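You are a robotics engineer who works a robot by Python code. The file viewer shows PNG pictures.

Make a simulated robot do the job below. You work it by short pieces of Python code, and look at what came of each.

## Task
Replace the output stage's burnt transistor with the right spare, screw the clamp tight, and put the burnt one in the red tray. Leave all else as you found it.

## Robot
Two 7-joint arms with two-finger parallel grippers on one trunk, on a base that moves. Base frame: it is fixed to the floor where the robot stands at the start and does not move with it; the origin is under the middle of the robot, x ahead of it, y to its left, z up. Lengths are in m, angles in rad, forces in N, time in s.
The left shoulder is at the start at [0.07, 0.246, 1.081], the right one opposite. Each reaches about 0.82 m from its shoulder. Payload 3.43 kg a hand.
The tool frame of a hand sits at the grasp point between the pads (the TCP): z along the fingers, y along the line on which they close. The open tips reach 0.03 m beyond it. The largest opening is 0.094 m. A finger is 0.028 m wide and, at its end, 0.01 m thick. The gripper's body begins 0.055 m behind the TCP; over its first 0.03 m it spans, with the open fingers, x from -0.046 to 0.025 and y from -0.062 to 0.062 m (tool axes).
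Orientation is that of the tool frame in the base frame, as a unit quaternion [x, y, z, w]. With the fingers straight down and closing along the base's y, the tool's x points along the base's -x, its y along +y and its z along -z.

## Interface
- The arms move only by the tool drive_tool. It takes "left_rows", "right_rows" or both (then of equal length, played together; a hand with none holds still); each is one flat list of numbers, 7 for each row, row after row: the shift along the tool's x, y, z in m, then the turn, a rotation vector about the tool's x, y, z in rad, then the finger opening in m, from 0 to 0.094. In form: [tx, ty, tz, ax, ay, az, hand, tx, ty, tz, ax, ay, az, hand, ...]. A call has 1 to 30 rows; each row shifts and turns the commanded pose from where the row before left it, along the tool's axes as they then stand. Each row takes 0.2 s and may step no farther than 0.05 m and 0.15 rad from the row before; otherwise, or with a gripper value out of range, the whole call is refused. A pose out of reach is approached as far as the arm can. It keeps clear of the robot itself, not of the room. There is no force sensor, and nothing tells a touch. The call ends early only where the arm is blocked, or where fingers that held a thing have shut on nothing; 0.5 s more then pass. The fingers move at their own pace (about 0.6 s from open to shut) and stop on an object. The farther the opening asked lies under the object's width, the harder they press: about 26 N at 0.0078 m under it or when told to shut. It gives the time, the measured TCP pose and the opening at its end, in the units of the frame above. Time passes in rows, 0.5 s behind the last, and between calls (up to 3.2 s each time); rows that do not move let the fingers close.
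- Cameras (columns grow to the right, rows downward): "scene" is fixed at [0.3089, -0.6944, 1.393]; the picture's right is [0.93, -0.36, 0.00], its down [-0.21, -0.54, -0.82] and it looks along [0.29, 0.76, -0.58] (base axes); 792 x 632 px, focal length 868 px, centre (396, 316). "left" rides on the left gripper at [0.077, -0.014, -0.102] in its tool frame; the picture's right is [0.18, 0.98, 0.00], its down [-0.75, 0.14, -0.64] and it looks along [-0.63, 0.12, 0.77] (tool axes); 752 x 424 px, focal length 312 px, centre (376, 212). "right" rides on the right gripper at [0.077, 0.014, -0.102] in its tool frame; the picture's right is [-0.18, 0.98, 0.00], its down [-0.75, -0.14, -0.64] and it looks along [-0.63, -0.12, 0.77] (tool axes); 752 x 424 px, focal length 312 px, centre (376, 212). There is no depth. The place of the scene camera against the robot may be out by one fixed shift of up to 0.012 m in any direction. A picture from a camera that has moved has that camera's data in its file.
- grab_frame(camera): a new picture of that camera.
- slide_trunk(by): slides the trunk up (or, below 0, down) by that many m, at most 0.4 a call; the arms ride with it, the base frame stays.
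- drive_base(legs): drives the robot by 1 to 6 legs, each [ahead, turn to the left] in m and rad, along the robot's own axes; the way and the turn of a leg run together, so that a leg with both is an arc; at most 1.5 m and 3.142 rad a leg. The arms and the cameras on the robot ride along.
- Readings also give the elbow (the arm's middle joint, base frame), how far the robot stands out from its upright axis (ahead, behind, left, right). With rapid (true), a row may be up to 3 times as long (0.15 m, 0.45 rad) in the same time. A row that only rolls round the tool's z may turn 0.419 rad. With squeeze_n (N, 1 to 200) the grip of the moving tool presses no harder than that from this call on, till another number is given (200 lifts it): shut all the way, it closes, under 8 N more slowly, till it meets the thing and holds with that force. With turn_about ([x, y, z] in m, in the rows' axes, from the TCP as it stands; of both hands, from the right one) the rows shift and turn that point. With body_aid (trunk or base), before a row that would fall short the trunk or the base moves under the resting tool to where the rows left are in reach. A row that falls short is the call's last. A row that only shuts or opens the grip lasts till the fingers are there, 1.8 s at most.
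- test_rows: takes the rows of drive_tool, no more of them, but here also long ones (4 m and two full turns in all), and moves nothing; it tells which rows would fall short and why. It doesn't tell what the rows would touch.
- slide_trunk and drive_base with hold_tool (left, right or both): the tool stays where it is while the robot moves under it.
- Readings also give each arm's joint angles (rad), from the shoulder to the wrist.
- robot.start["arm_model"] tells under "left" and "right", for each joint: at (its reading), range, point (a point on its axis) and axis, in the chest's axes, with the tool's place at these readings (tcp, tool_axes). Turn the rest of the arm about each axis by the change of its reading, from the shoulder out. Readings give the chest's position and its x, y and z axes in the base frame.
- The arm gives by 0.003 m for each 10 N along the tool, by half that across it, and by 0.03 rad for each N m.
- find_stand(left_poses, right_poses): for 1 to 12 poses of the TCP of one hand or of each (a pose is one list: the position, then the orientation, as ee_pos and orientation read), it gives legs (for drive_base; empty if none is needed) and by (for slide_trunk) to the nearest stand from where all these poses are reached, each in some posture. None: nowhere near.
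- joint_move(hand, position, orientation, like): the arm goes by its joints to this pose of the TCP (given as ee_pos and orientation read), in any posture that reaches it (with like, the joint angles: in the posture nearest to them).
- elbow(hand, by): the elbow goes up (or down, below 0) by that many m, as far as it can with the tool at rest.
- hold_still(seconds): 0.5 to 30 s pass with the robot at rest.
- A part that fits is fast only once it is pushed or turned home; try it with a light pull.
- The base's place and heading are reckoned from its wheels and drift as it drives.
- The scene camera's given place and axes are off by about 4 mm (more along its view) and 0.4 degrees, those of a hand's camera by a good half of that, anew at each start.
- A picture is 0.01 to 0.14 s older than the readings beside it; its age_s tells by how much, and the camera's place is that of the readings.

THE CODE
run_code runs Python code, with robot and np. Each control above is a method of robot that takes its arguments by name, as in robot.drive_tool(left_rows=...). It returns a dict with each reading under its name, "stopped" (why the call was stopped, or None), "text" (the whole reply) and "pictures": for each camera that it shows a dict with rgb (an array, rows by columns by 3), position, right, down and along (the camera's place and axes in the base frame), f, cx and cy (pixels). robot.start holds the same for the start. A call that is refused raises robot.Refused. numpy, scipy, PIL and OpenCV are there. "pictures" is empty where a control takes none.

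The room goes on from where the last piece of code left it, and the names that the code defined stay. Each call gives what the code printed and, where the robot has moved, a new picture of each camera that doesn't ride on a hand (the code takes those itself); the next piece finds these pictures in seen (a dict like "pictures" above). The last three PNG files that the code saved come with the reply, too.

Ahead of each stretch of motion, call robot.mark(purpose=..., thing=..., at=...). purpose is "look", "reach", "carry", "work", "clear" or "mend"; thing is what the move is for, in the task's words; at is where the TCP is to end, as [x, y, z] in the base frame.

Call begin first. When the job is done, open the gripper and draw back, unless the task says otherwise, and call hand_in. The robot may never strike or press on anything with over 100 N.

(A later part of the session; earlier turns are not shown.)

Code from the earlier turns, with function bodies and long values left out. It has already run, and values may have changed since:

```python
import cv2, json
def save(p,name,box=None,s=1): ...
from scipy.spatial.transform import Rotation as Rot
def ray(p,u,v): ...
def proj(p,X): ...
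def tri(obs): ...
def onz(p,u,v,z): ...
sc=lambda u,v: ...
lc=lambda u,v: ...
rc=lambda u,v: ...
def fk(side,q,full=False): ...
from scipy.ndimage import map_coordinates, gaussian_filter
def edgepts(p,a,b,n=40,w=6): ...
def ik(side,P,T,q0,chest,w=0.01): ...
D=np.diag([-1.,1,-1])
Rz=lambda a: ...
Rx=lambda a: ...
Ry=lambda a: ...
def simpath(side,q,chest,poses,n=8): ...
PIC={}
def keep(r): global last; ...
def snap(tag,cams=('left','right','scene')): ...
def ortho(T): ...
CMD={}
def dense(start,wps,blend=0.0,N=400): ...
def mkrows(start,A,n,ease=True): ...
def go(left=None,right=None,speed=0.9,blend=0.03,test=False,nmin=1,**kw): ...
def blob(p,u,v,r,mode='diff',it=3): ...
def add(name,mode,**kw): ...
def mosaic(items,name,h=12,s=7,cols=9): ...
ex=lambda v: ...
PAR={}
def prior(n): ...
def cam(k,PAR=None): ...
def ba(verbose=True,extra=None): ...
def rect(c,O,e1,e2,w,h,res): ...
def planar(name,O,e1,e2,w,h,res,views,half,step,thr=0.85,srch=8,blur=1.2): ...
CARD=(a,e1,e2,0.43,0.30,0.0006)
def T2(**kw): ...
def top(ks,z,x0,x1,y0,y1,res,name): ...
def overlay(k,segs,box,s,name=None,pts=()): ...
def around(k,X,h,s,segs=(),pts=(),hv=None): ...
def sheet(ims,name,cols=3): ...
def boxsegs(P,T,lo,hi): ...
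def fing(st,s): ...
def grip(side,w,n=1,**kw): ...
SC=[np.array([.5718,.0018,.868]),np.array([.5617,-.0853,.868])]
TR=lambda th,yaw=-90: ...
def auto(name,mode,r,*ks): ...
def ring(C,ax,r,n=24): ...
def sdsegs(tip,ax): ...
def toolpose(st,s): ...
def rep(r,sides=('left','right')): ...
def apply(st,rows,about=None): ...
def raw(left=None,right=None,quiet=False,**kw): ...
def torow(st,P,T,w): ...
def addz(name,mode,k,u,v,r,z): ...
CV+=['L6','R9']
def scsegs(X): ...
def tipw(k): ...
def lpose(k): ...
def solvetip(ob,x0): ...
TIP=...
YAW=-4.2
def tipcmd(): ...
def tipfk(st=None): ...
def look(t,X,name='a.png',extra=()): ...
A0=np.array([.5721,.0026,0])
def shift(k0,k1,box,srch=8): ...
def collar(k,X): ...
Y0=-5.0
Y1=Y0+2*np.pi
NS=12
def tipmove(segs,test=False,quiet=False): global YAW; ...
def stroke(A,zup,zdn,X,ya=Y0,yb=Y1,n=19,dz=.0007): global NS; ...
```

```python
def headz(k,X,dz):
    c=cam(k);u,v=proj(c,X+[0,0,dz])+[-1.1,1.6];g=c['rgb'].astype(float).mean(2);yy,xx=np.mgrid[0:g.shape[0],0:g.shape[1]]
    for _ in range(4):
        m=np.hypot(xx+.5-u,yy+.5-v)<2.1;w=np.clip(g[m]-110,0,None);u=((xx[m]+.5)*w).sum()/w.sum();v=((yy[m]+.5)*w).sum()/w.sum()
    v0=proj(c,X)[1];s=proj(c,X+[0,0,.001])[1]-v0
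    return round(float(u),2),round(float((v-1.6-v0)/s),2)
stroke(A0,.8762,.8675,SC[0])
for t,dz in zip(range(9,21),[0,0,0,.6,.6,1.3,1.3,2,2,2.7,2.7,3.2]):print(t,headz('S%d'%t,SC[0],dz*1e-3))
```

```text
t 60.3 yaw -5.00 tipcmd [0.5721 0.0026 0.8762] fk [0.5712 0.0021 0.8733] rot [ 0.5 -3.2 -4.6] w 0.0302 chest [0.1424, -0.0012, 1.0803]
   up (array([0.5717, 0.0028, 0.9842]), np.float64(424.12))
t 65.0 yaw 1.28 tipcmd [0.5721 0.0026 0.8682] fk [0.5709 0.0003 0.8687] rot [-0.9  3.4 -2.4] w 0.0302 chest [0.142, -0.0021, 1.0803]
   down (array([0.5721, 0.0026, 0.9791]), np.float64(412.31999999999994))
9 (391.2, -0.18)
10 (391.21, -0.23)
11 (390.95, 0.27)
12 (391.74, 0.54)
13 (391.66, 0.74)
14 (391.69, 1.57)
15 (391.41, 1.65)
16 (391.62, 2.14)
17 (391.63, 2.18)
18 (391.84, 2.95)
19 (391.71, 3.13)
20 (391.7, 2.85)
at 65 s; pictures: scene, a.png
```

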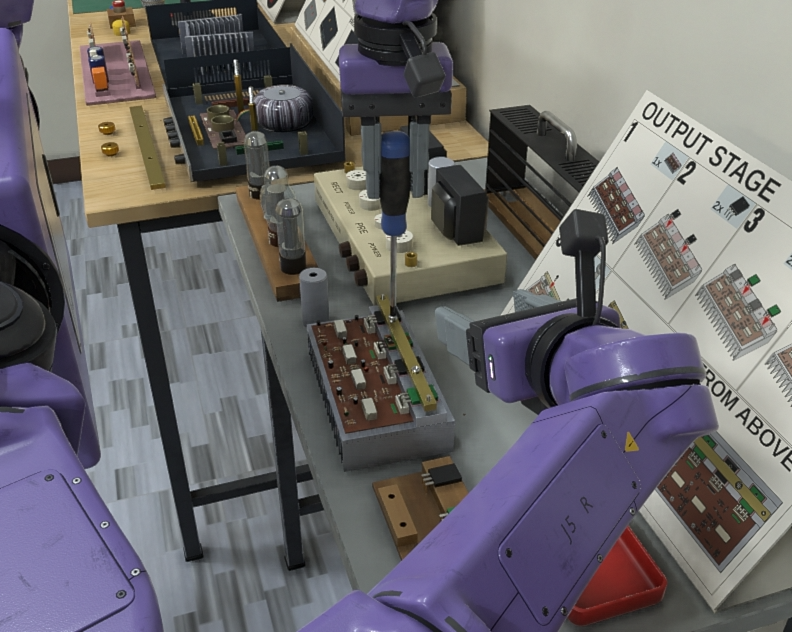

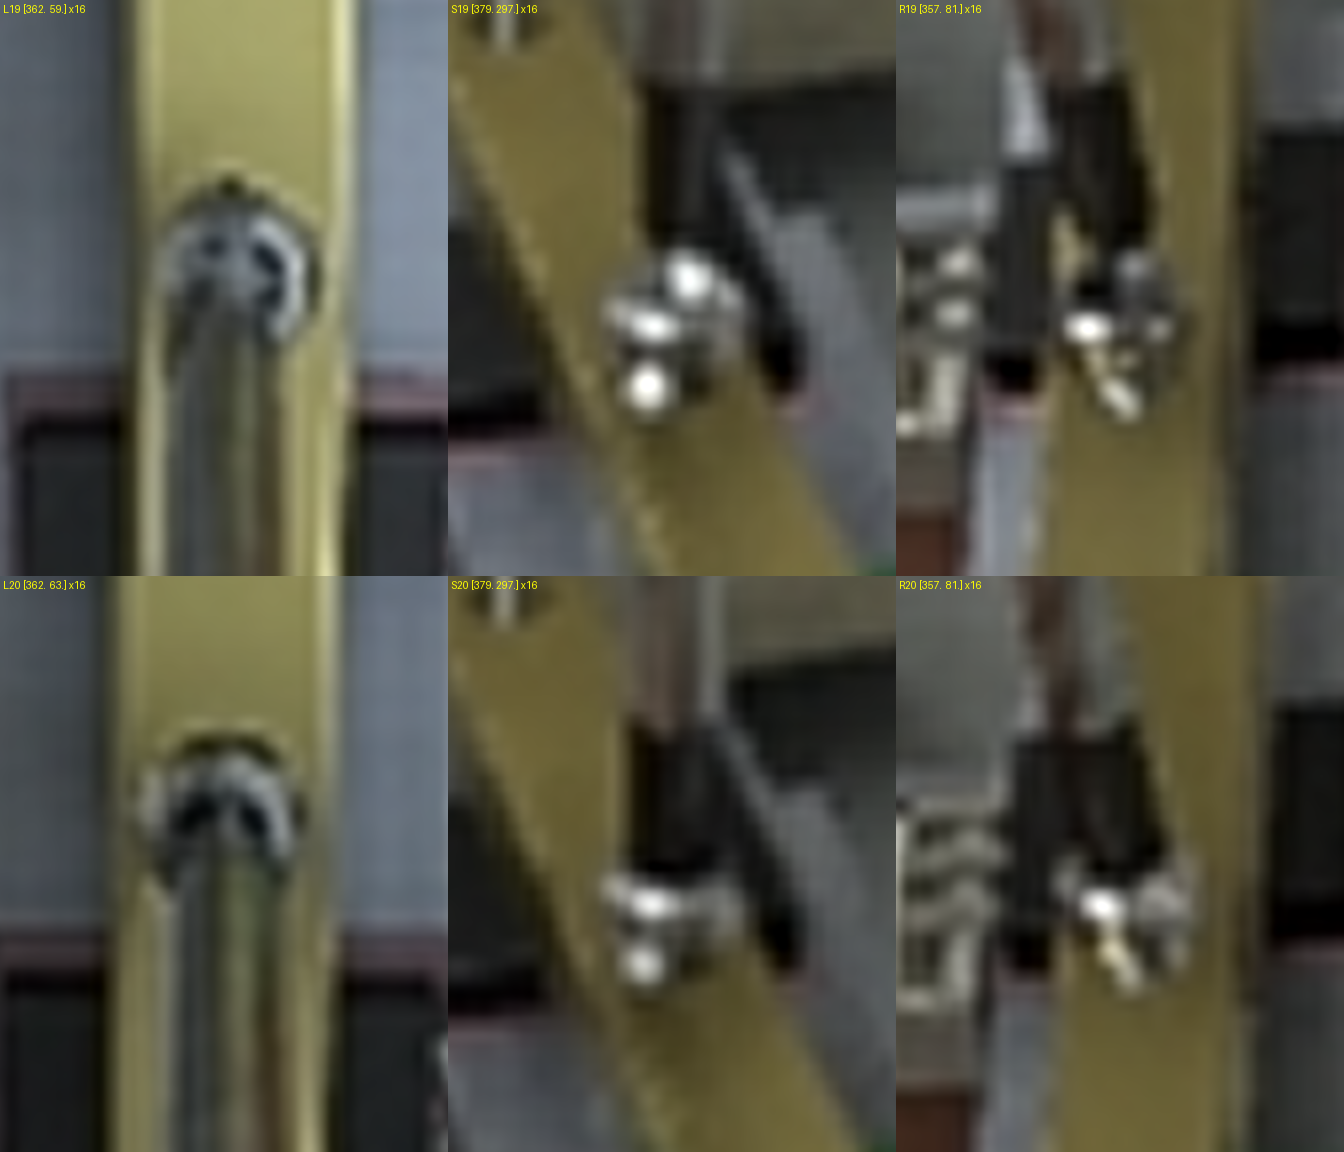

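```python
robot.mark(purpose='reach',thing='clamp screw (right)',at=(SC[1]+[0,0,.18]).tolist())
tipmove([(A0+[0,0,.883],YAW,2)])
NS+=1;snap(NS);print(headz('S%d'%NS,SC[0],.003),collar('S%d'%NS,SC[0]+[0,0,.01]))
look(NS,SC[0])
```

```text
t 66.0 yaw 1.28 tipcmd [0.5721 0.0026 0.883 ] fk [0.5712 0.0019 0.8799] rot [ 3.9  2.  -1.2] w 0.0302 chest [0.1428, -0.001, 1.0815]
(391.63, 3.12) (array([0.5726, 0.0024, 0.9901]), np.float64(423.91999999999996))
at 66 s; pictures: scene, a.png
```

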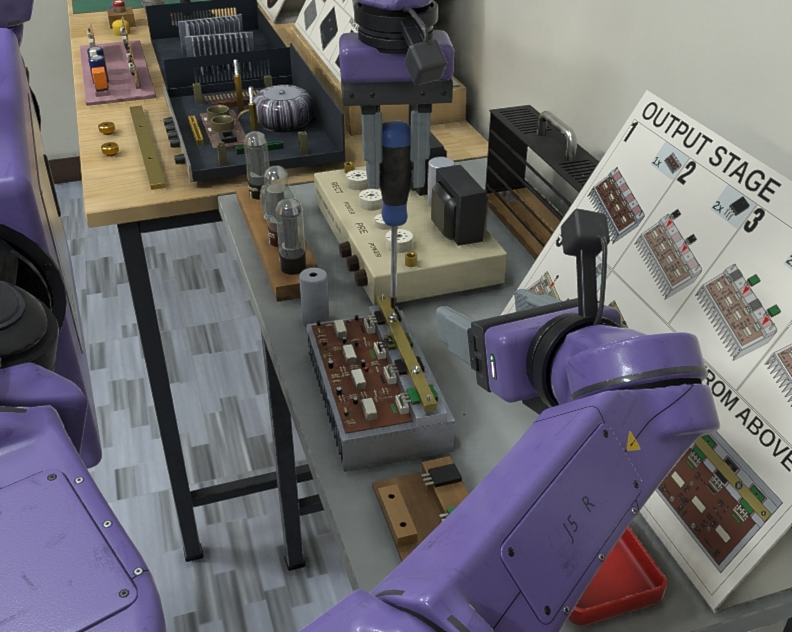

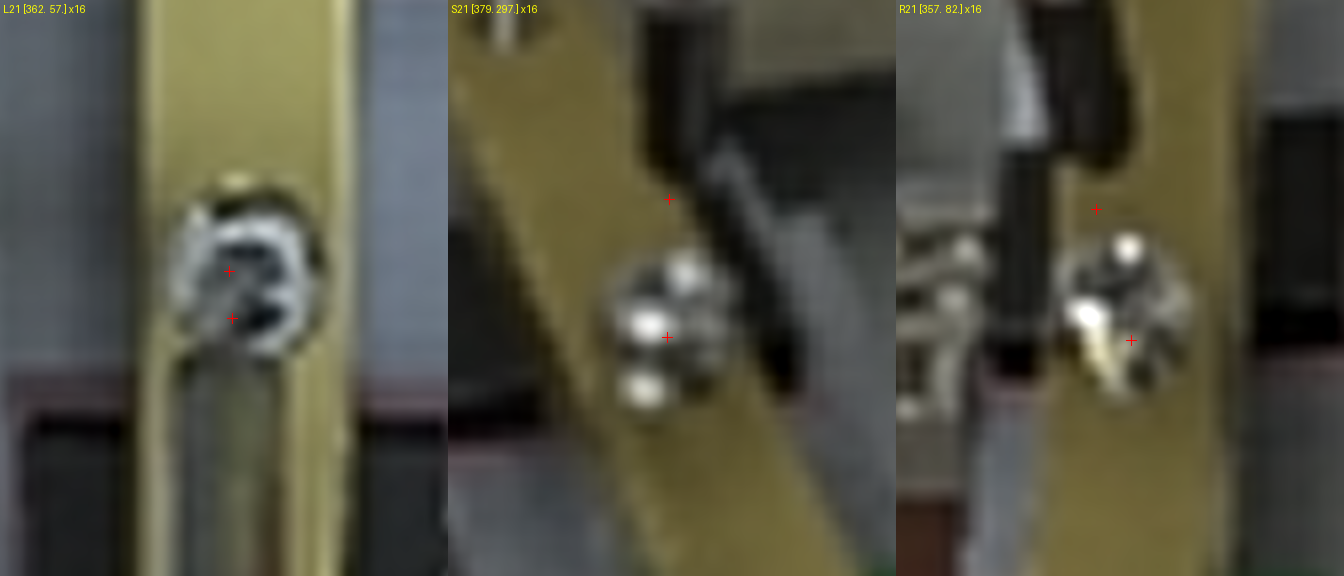

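```python
A1=A0+(SC[1]-SC[0])*[1,1,0]
tipmove([(A1+[0,0,.881],Y0+1,12),(A1+[0,0,.865],Y0,3),(A1+[0,0,.865],Y1,15)],test=True)
def tipcurve(P,Y,n,zfun=None):
    p=tipcmd();y=YAW;w=np.ones(n);w[[0,-1]]=.35;w[[1,-2]]=.7;u=np.cumsum(w)/w.sum();segs=[]
    for s in u:
        h=min(s/.75,1);h=h*h*(3-2*h);g=np.clip((s-.6)/.4,0,1)
        segs.append((np.r_[p[:2]+(P[:2]-p[:2])*h,p[2]+(P[2]-p[2])*g],y+(Y-y)*s,1))
    return segs
tipmove(tipcurve(A1+[0,0,.873],Y0,18))
NS+=1;snap(NS);print(headz('S%d'%NS,SC[1],0),collar('S%d'%NS,SC[1]))
look(NS,SC[1]);rep(last)
```

```text
every row is in reach
Traceback (most recent call last):
  File "code32", line 10, in <module>
    tipmove(tipcurve(A1+[0,0,.873],Y0,18))
    ~~~~~~~^^^^^^^^^^^^^^^^^^^^^^^^^^^^^^^
  File "code28", line 18, in tipmove
    r=raw(rows[i:i+30],turn_about=TIP.tolist(),quiet=True)
  File "code21", line 18, in raw
    r=keep(robot.drive_tool(**a,**kw))
           ~~~~~~~~~~~~~~~~^^^^^^^^^^
Refused: row 2 steps farther than a row can; nothing moved
at 66 s; pictures: scene
```

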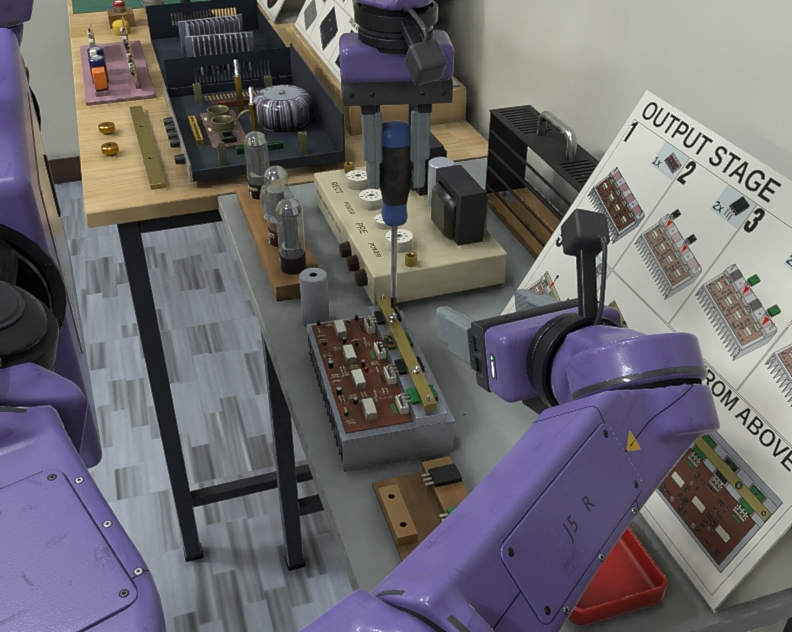

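```python
def travelroll(P,Y,nt=5):
    p=tipcmd();sg=np.sign(Y-YAW);segs=[];y=YAW;hi=np.r_[P[:2],max(p[2],P[2])]
    for i in range(nt):
        h=(i+1)/nt;h=h*h*(3-2*h);y+=sg*.145;segs.append((p+(hi-p)*h,y,1))
    rem=abs(Y-y)-.22;n=int(np.ceil(rem/.40+.6));w=np.ones(n);w[[0,-1]]=.7
    for d in w/w.sum()*rem:y+=sg*d;segs.append((hi,y,1))
    return segs+[((hi+P)/2,y+sg*.14,1),(P,Y,1)]
tipmove(travelroll(A1+[0,0,.873],Y0))
NS+=1;snap(NS);print(headz('S%d'%NS,SC[1],0),collar('S%d'%NS,SC[1]))
look(NS,SC[1]);rep(last)
```

```text
t 70.8 yaw -5.00 tipcmd [ 0.5619 -0.0851  0.873 ] fk [ 0.561  -0.0848  0.8709] rot [ 1.7 -2.8 -5.1] w 0.0302 chest [0.1425, -0.001, 1.0818]
(414.68, -0.36) (array([ 0.561 , -0.0847,  0.9796]), np.float64(489.64))
t 70.8 stopped None chest [0.1425, -0.001, 1.0818] [ 0.3  0.1 -0.5]
  left cmd [ 0.5632 -0.0867  1.049 ] ee-cmd [-2.7 -1.  -2. ] fk-cmd [-1.4 -0.  -2.1] rot [ 1.7 -2.8 -5.1] w 0.0302 q [1.639, 0.005, 1.944, 1.457, -0.525, -2.546, -2.515]
  right cmd [ 0.585 -0.195  0.99 ] ee-cmd [-1.1 -1.6  0. ] fk-cmd [-1.  -0.4  0.7] rot [ 1.1 -0.6 -3.5] w 0.0595 q [1.257, 1.41, 1.831, 1.983, 2.351, 1.208, -1.716]
at 71 s; pictures: scene, a.png
```

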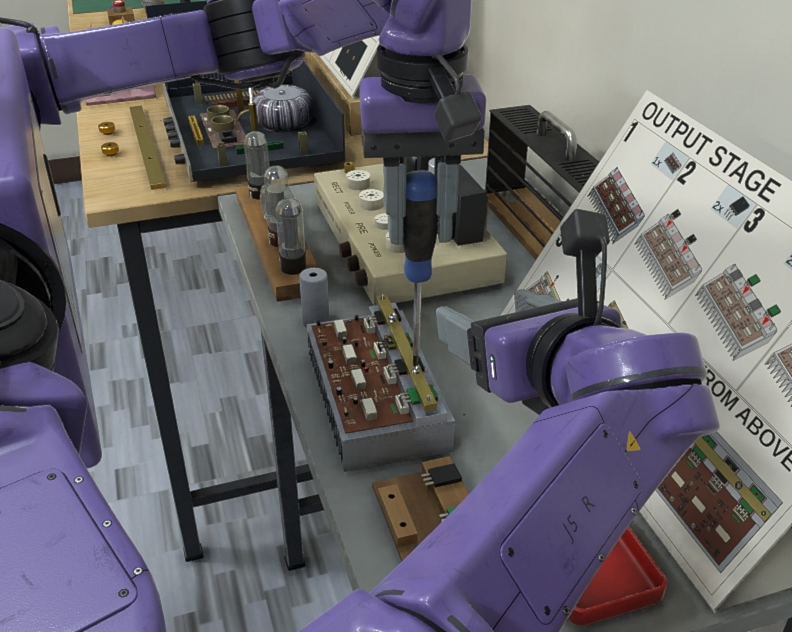

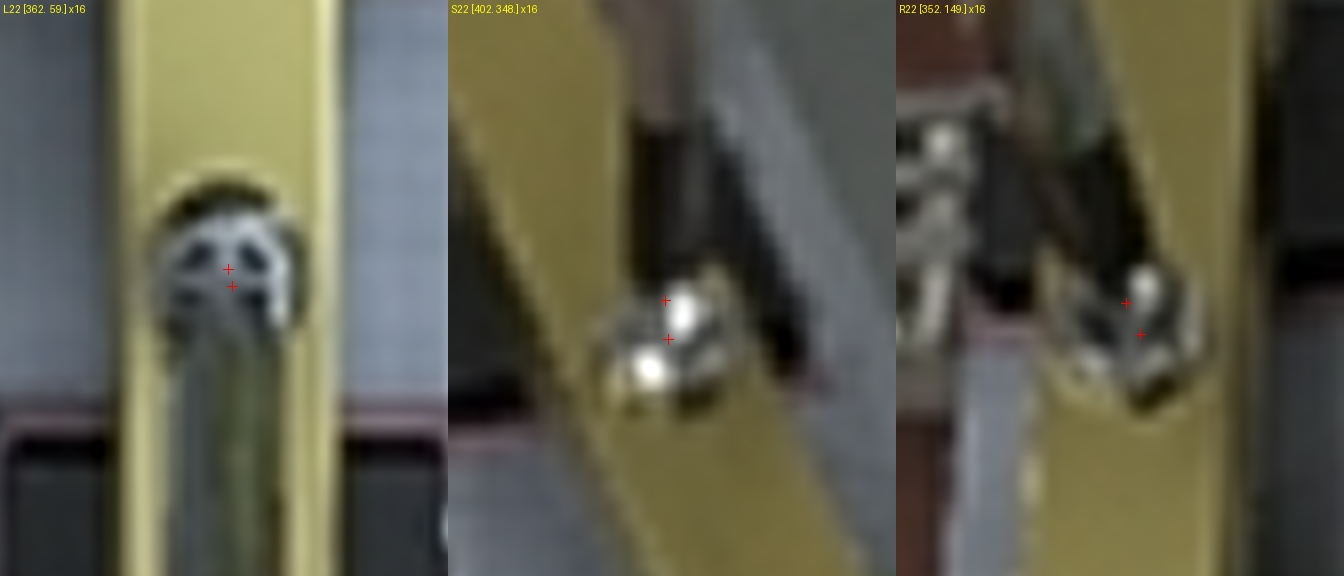

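```python
robot.mark(purpose='work',thing='clamp screw (right), loosen',at=(SC[1]+[0,0,.174]).tolist())
tipmove([(A1+[0,0,.8647],Y0,2)]+[(A1+[0,0,.8647],Y0+y,1) for y in np.cumsum([.12]+[.2]*7+[.28]+[.365]*11+[.2982,.17])])
YAW_err=YAW-Y1;print(YAW_err)
NS+=1;snap(NS);print(headz('S%d'%NS,SC[1],0.0005),collar('S%d'%NS,SC[1]));look(NS,SC[1],'b.png')
if not last['stopped'] and headz('S%d'%NS,SC[1],0.0005)[1]>0:
    stroke(A1,.8745,.8655,SC[1]);print(headz('S%d'%NS,SC[1],0.0013))
```

```text
t 76.3 yaw 1.28 tipcmd [ 0.5619 -0.0851  0.8647] fk [ 0.5609 -0.0852  0.8674] rot [-1.  -6.1 -3.7] w 0.0302 chest [0.1409, -0.0006, 1.0813]
1.46928204163288e-05
(414.72, 0.58) (array([ 0.561 , -0.0847,  0.9761]), np.float64(480.0))
t 80.8 yaw -5.00 tipcmd [ 0.5619 -0.0851  0.8745] fk [ 0.5624 -0.0855  0.8718] rot [ 1.3 -2.5 -5. ] w 0.0302 chest [0.1433, -0.001, 1.0807]
   up (array([ 0.562 , -0.0851,  0.9812]), np.float64(487.08000000000004))
t 85.5 yaw 1.28 tipcmd [ 0.5619 -0.0851  0.8662] fk [ 0.5607 -0.0837  0.8666] rot [ 3.7 -4.6 -3.7] w 0.0302 chest [0.1416, -0.0002, 1.0807]
   down (array([ 0.561 , -0.0847,  0.9766]), np.float64(482.36))
(414.77, 1.37)
at 85 s; pictures: scene, b.png, a.png
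```

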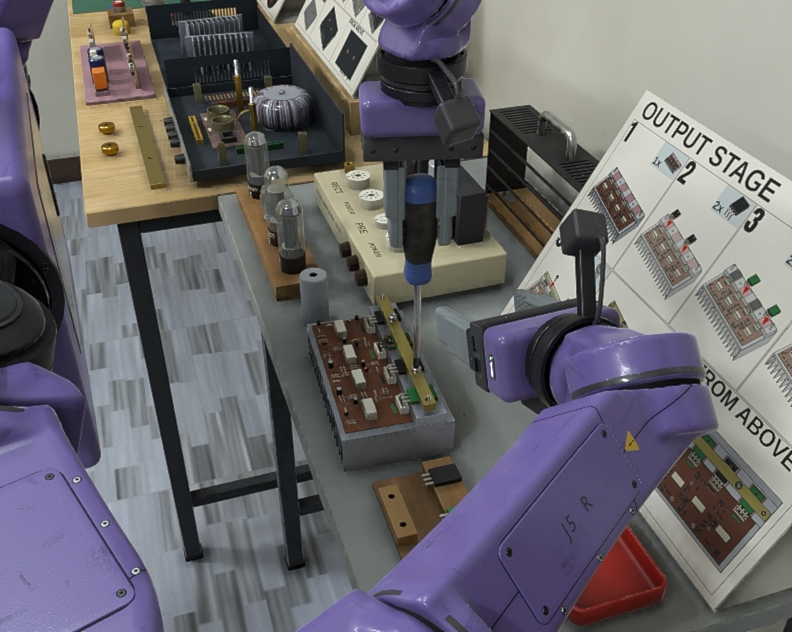

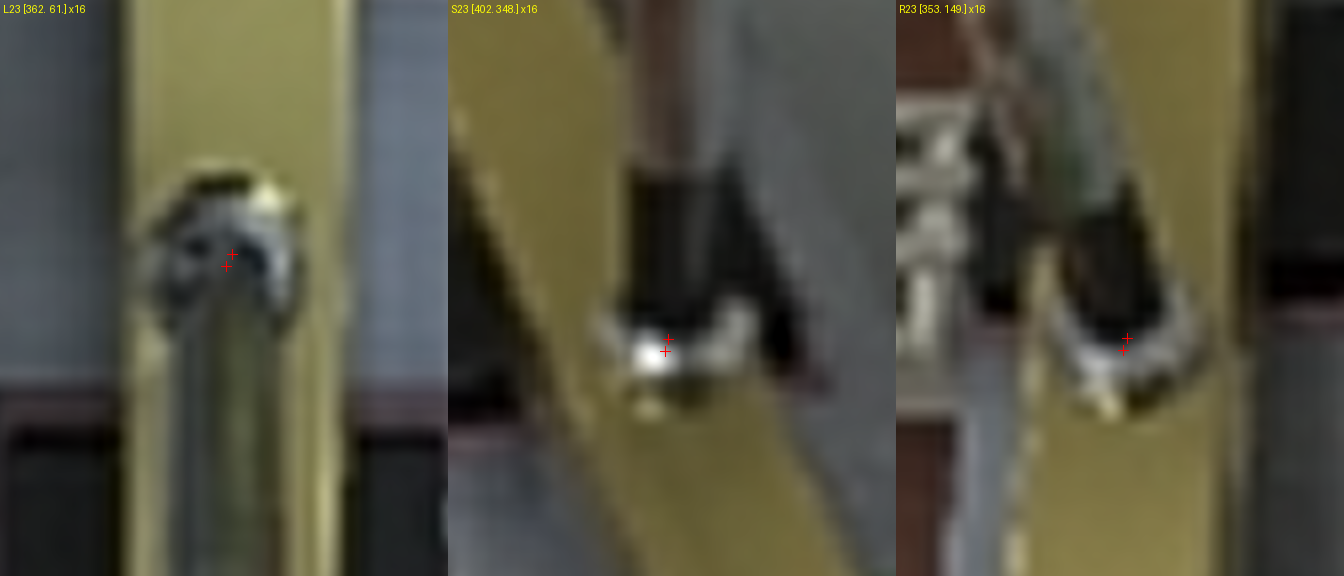

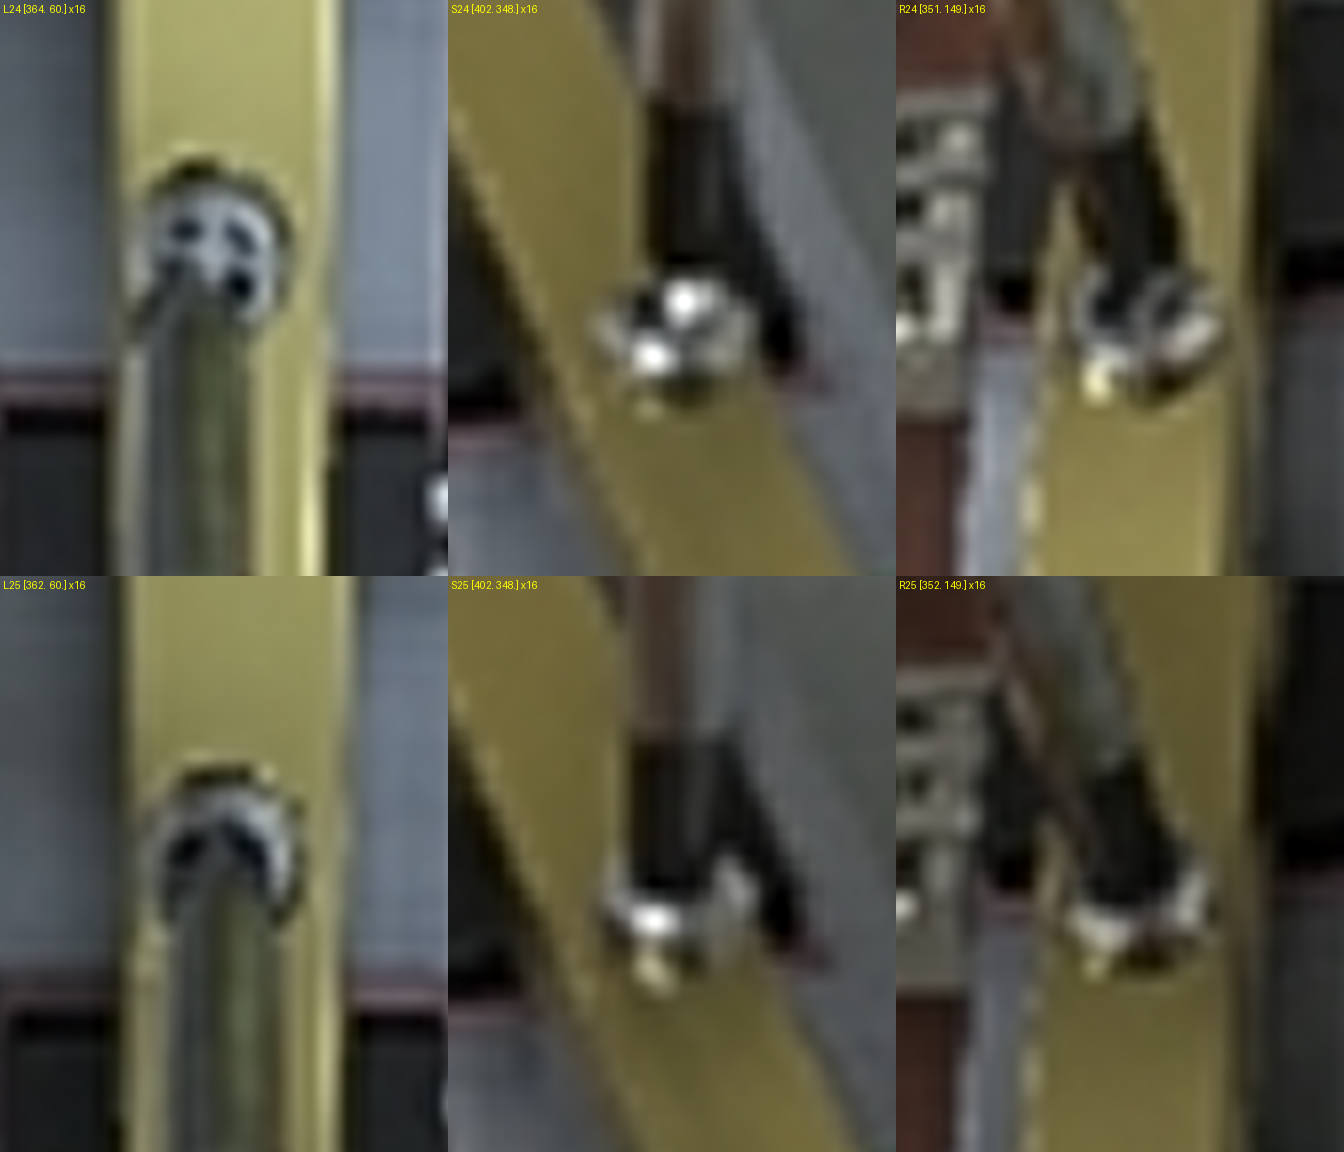

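```python
stroke(A1,.8760,.8662,SC[1]);print(headz('S%d'%NS,SC[1],0.002))
stroke(A1,.8770,.8670,SC[1]);print(headz('S%d'%NS,SC[1],0.003),headz('S%d'%NS,SC[0],0.003))
```

```text
t 90.0 yaw -5.00 tipcmd [ 0.5619 -0.0851  0.876 ] fk [ 0.5609 -0.0854  0.8722] rot [ 0.5 -1.3 -5.9] w 0.0302 chest [0.143, -0.0008, 1.0807]
   up (array([ 0.5615, -0.0849,  0.982 ]), np.float64(495.24000000000007))
t 94.7 yaw 1.28 tipcmd [ 0.5619 -0.0851  0.8669] fk [ 0.5597 -0.0842  0.8677] rot [ 1.3 -3.9 -4.3] w 0.0302 chest [0.1412, 0.0001, 1.081]
   down (array([ 0.5608, -0.0846,  0.9776]), np.float64(483.08000000000004))
(414.73, 1.71)
t 99.3 yaw -5.00 tipcmd [ 0.5619 -0.0851  0.877 ] fk [ 0.5599 -0.0857  0.8722] rot [ 1.2 -1.8 -7.1] w 0.0302 chest [0.1423, -0.0015, 1.0806]
   up (array([ 0.5612, -0.0848,  0.9824]), np.float64(497.84))
t 104.0 yaw 1.28 tipcmd [ 0.5619 -0.0851  0.8677] fk [ 0.5598 -0.084   0.8678] rot [ 7.5 -4.3 -3.7] w 0.0299 chest [0.14, -0.0007, 1.0794]
   down (array([ 0.5612, -0.0848,  0.9781]), np.float64(481.79999999999995))
(414.8, 2.21) (391.54, 3.12)
at 104 s; pictures: scene, a.png
```

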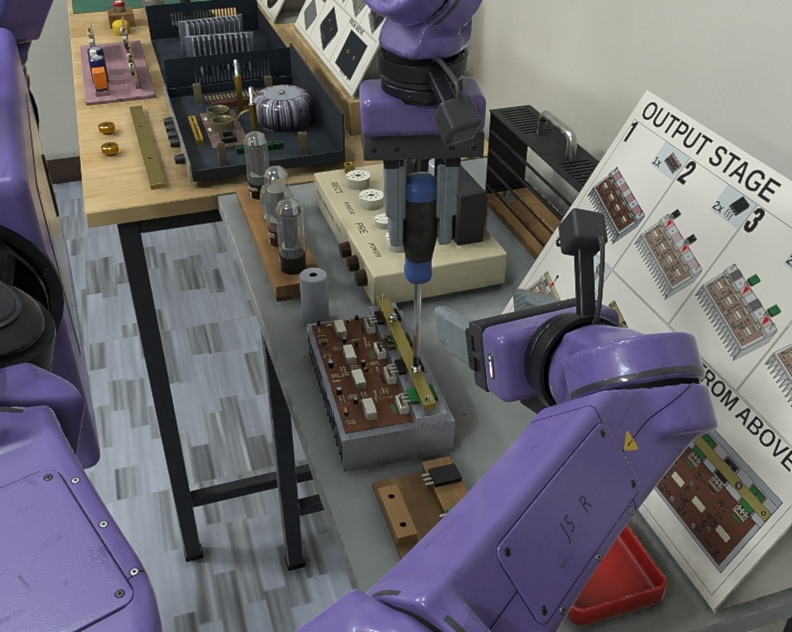

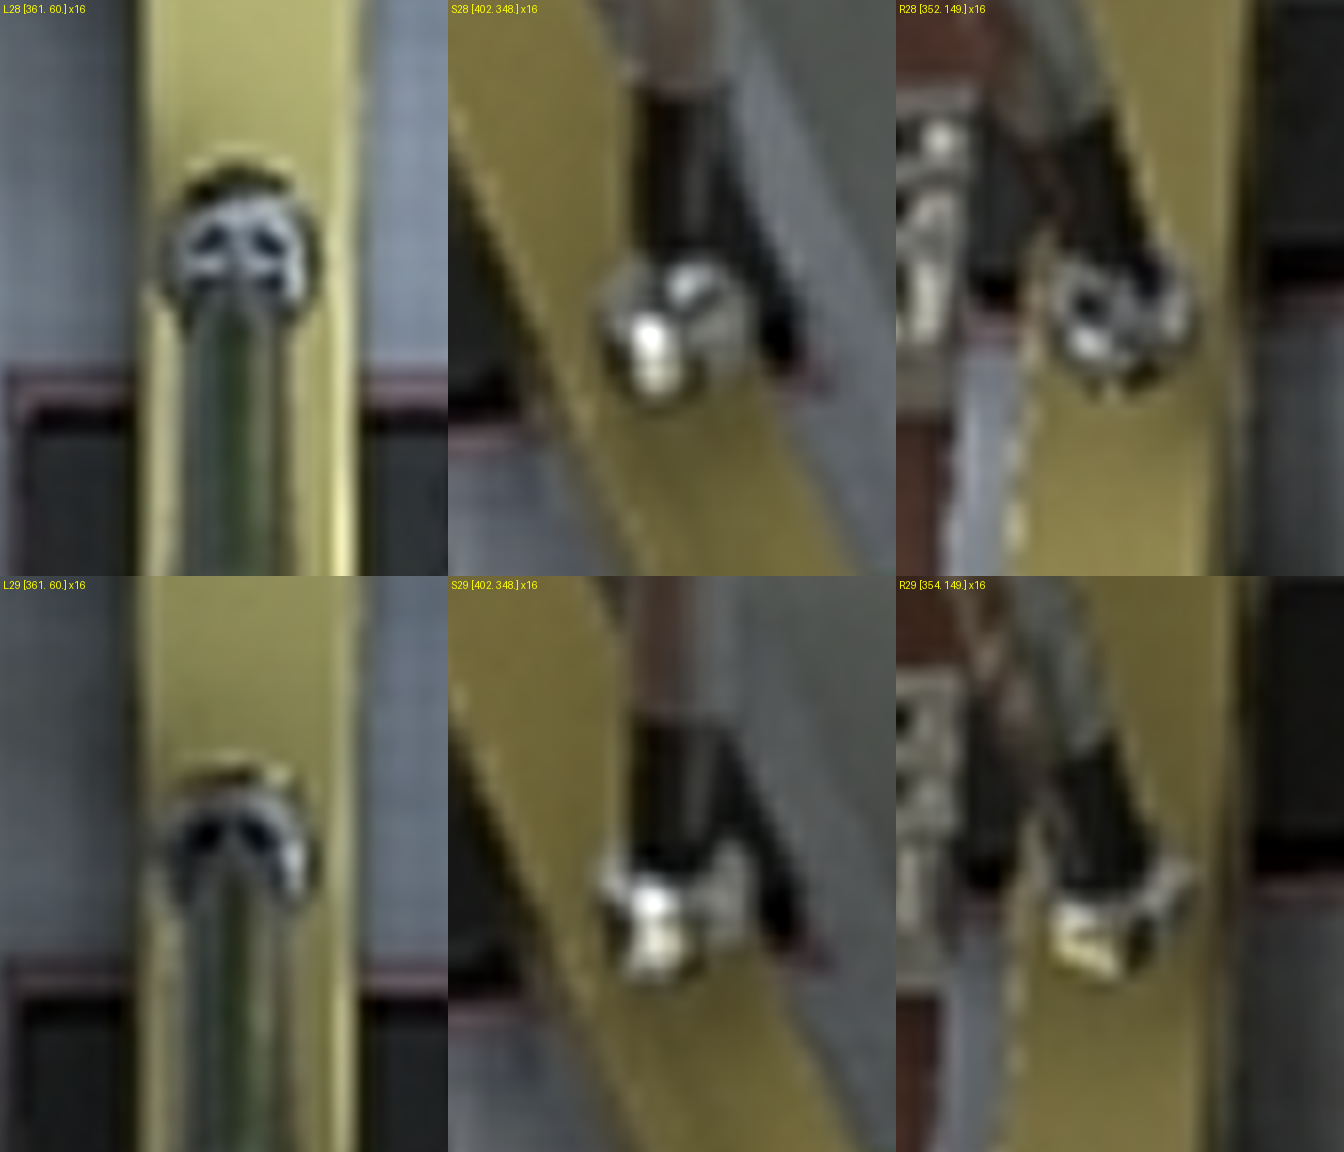

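```python
stroke(A1+[.0005,0,0],.8797,.8712,SC[1],dz=0);print(headz('S%d'%NS,SC[1],0.0035));rep(last)
```

```text
t 108.5 yaw -5.00 tipcmd [ 0.5624 -0.0851  0.8797] fk [ 0.5618 -0.0851  0.8741] rot [ 0.9 -3.  -6.4] w 0.0299 chest [0.1426, -0.0011, 1.0803]
   up (array([ 0.5619, -0.0851,  0.9845]), np.float64(499.2800000000001))
t 113.2 yaw 1.28 tipcmd [ 0.5624 -0.0851  0.8712] fk [ 0.5607 -0.0857  0.8689] rot [-0.7  2.8 -8.4] w 0.0299 chest [0.1422, -0.001, 1.0807]
   down (array([ 0.5618, -0.085 ,  0.9788]), np.float64(490.96000000000004))
(415.02, 2.1)
t 113.2 stopped None chest [0.1422, -0.001, 1.0807] [ 0.1 -0.2 -0.5]
  left cmd [ 0.5637 -0.0867  1.0472] ee-cmd [-1.2 -0.4 -3.2] fk-cmd [-1.2 -0.5 -2.3] rot [-0.7  2.8 -8.4] w 0.0299 q [2.676, -0.215, 0.819, 1.45, 0.211, -1.456, 2.588]
  right cmd [ 0.585 -0.195  0.99 ] ee-cmd [-1.1  0.2  0.1] fk-cmd [-1.  -0.4  0.9] rot [ 1.2 -2.  -4.3] w 0.0595 q [1.258, 1.41, 1.833, 1.983, 2.351, 1.208, -1.714]
at 113 s; pictures: scene, a.png
```

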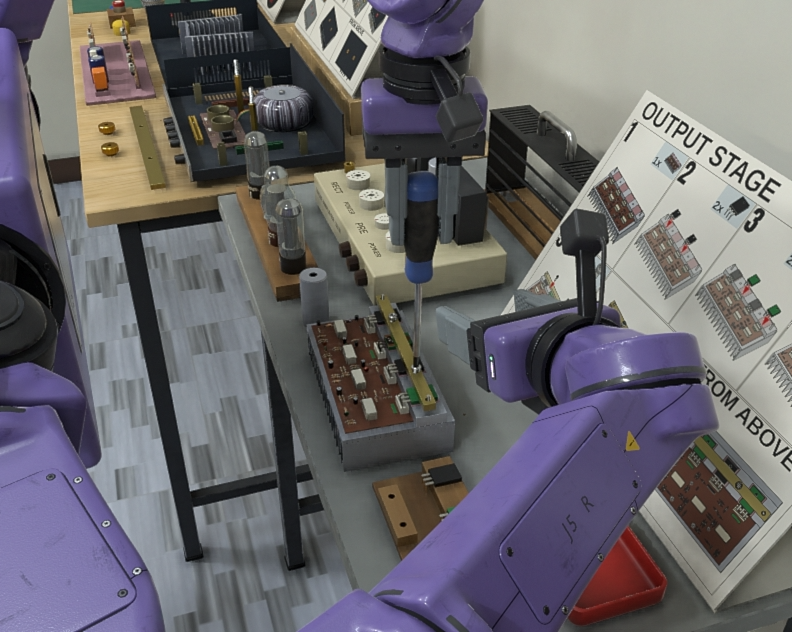

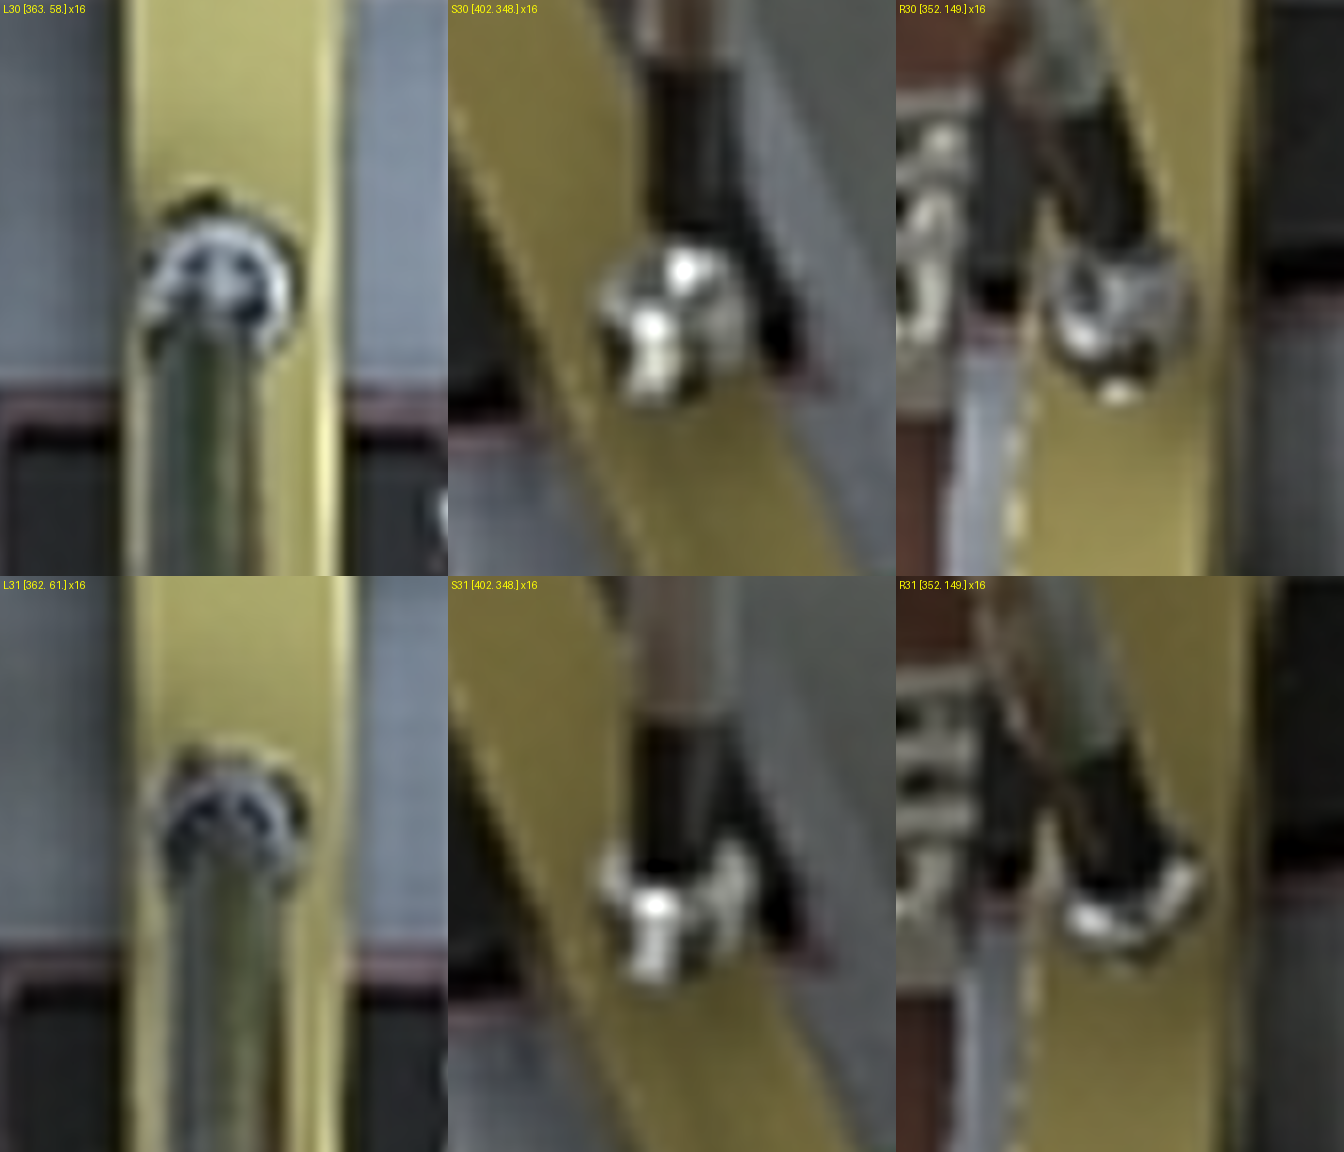

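```python
CMD['left'][0]=CMD['left'][0]+[-.0006,0,-.0055];CMD['right'][0]=CMD['right'][0]+[-.001,-.0003,0]
YB=np.arctan2(-(SC[0]-SC[1])[0],(SC[0]-SC[1])[1]);print(np.degrees(YB))
BC=(SC[0]+SC[1])/2;Tb=Rz(YB-np.pi/2)@D
pl,tl,_=CMD['left'];LW=np.array([.59,.2,1.11])
Al,_=dense(CMD['left'],[(pl+[0,0,.04],tl,0),(LW,tl,0)],blend=.02);Ar,_=dense(CMD['right'],[([BC[0],BC[1],.925],Tb,.034)])
lr=mkrows(CMD['left'],Al,10)[0]+[0]*7*4;rr=[0,0,0,0,0,0,.06]*3+mkrows(CMD['right'],Ar,11)[0]
tx=robot.test_rows(left_rows=lr,right_rows=rr)['text'];print(tx,np.array(lr[:21]).reshape(3,7))
if tx.startswith('every'):
    robot.mark(purpose='reach',thing='clamp',at=[BC[0],BC[1],.888])
    raw(lr,rr)
    NS+=1;snap(NS);print(NS);save(PIC['R%d'%NS],'a.png',s=2)
```

```text
-6.603901580189145
every row is in reach [[-0.      0.     -0.0217 -0.      0.      0.      0.    ]
 [-0.0175  0.0034 -0.02    0.      0.      0.      0.    ]
 [-0.0353  0.0069 -0.0036  0.      0.      0.      0.    ]]
t 116.5 stopped None chest [0.1421, -0.0013, 1.0811] [ 0.1  0.1 -0.5]
  left cmd [0.59 0.2  1.11] ee-cmd [ 1.6 -0.2 -0.4] fk-cmd [ 1.4 -0.1  0.4] rot [ 0.1  1.4 -9.1] w 0.0299 q [2.894, 0.483, 0.524, 1.778, -0.033, -1.688, 2.353]
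  right cmd [ 0.5663 -0.041   0.925 ] ee-cmd [ 0.5  0.7 -1.8] fk-cmd [ 0.5 -0.1 -0.2] rot [-2.6 -4.5 -1.8] w 0.0335 q [1.805, 0.506, 1.431, 1.906, 1.194, 1.789, -0.634]
32
at 117 s; pictures: scene, a.png
```

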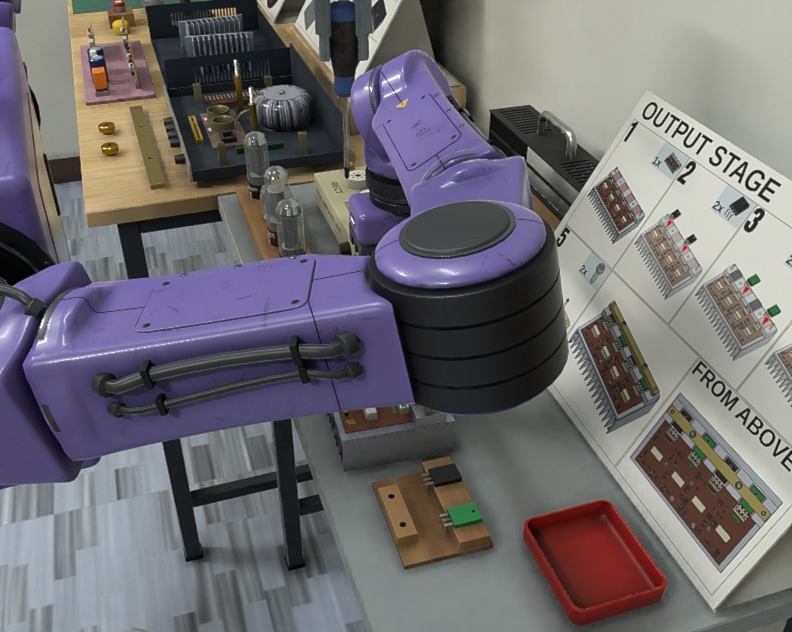

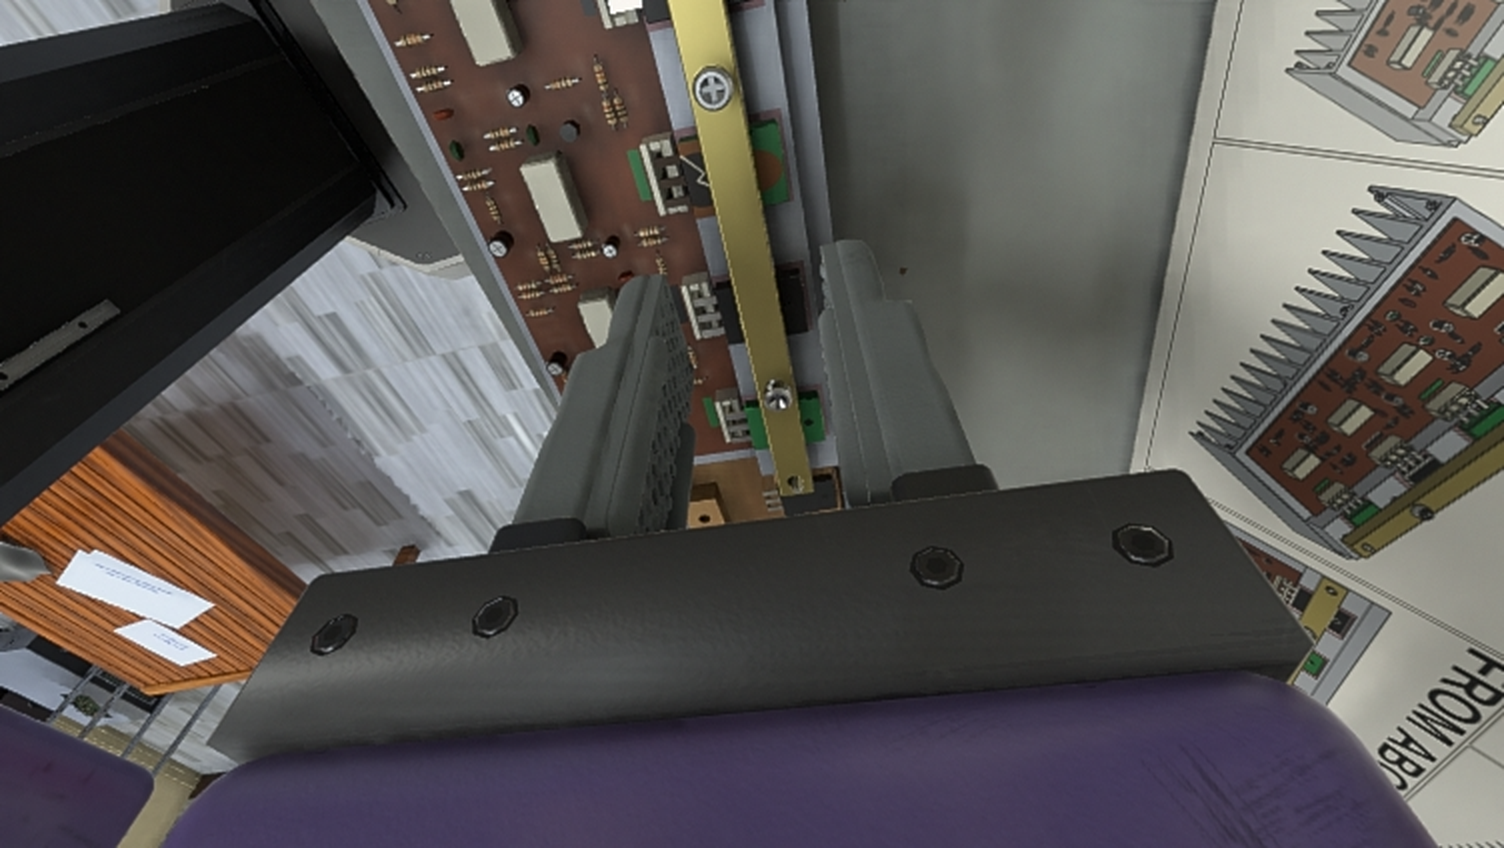

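```python
auto('sp1','dark',4,'R32');auto('h1','dark',4.5,'R32')
CV+=['R32'];planar('card',*CARD,CV,14,22);ba(1);print(PAR['R32']*1e3)
RS=Rz(YB);OS=np.array([BC[0],BC[1],0])
W=lambda u,v,z:OS+RS@np.array([u,v,z])
def stage(zt=.8645,bar=True):
    s=[]
    if bar:
        s+=boxsegs(OS,RS,[-.0055,-.094,zt-.008],[.0055,.094,zt])
        for v in(-.088,.088):s+=ring(W(0,v,zt),[0,0,1],.0028)
    for v in(-.066,-.022,.022,.066):s+=boxsegs(OS,RS,[-.013,v-.01,zt-.013],[.013,v+.01,zt-.008])
    return s
overlay('R4',stage(),np.array([0,110,200,350]),5,'a.png')
overlay('R3',stage(),np.array([70,20,260,260]),5,'b.png')
overlay('R32',stage(),np.array([290,0,440,260]),5,'c.png')
```

```text
sp1 R32 [-0.1  1.1]; h1 R32 [0.3 0.9]; card 191
he_left [ 5.   0.2 -4.8 -3.4 -1.8  2.9 -0. ] sd [0.5 0.4 0.6 1.  0.9 1.  1.5]
he_right [-3.7 -0.9  1.9 -1.7 -1.4  0.1 -0.9] sd [0.3 0.3 0.3 1.  0.7 0.9 1. ]
scene [-5.9  3.9 -4.3  5.   4.9  2.1  0. ] sd [1.3 1.7 1.4 1.  1.1 1.1 2.6]
base0 [ 1.6 -0.3 -0.  -0.1  0.2 -0.4] sd [0.5 0.7 0.1 0.5 0.4 0.9]
{'L0': (65, 0.06), 'L1': (42, 0.06), 'L2': (125, 0.05), 'L5': (149, 0.06), 'L6': (85, 0.06), 'L7': (5, 0.11), 'L9': (4, 0.18), 'R0': (5, 0.08), 'R1': (57, 0.07), 'R2': (58, 0.08), 'R3': (37, 0.14), 'R32': (37, 0.07), 'R4': (11, 0.09), 'R5': (12, 0.06), 'R9': (77, 0.06), 'S0': (181, 0.04)}
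[ 0.104   0.5111 -0.1045  0.8189 -0.5646 -0.6783]
at 117 s; pictures: a.png, b.png, c.png
```

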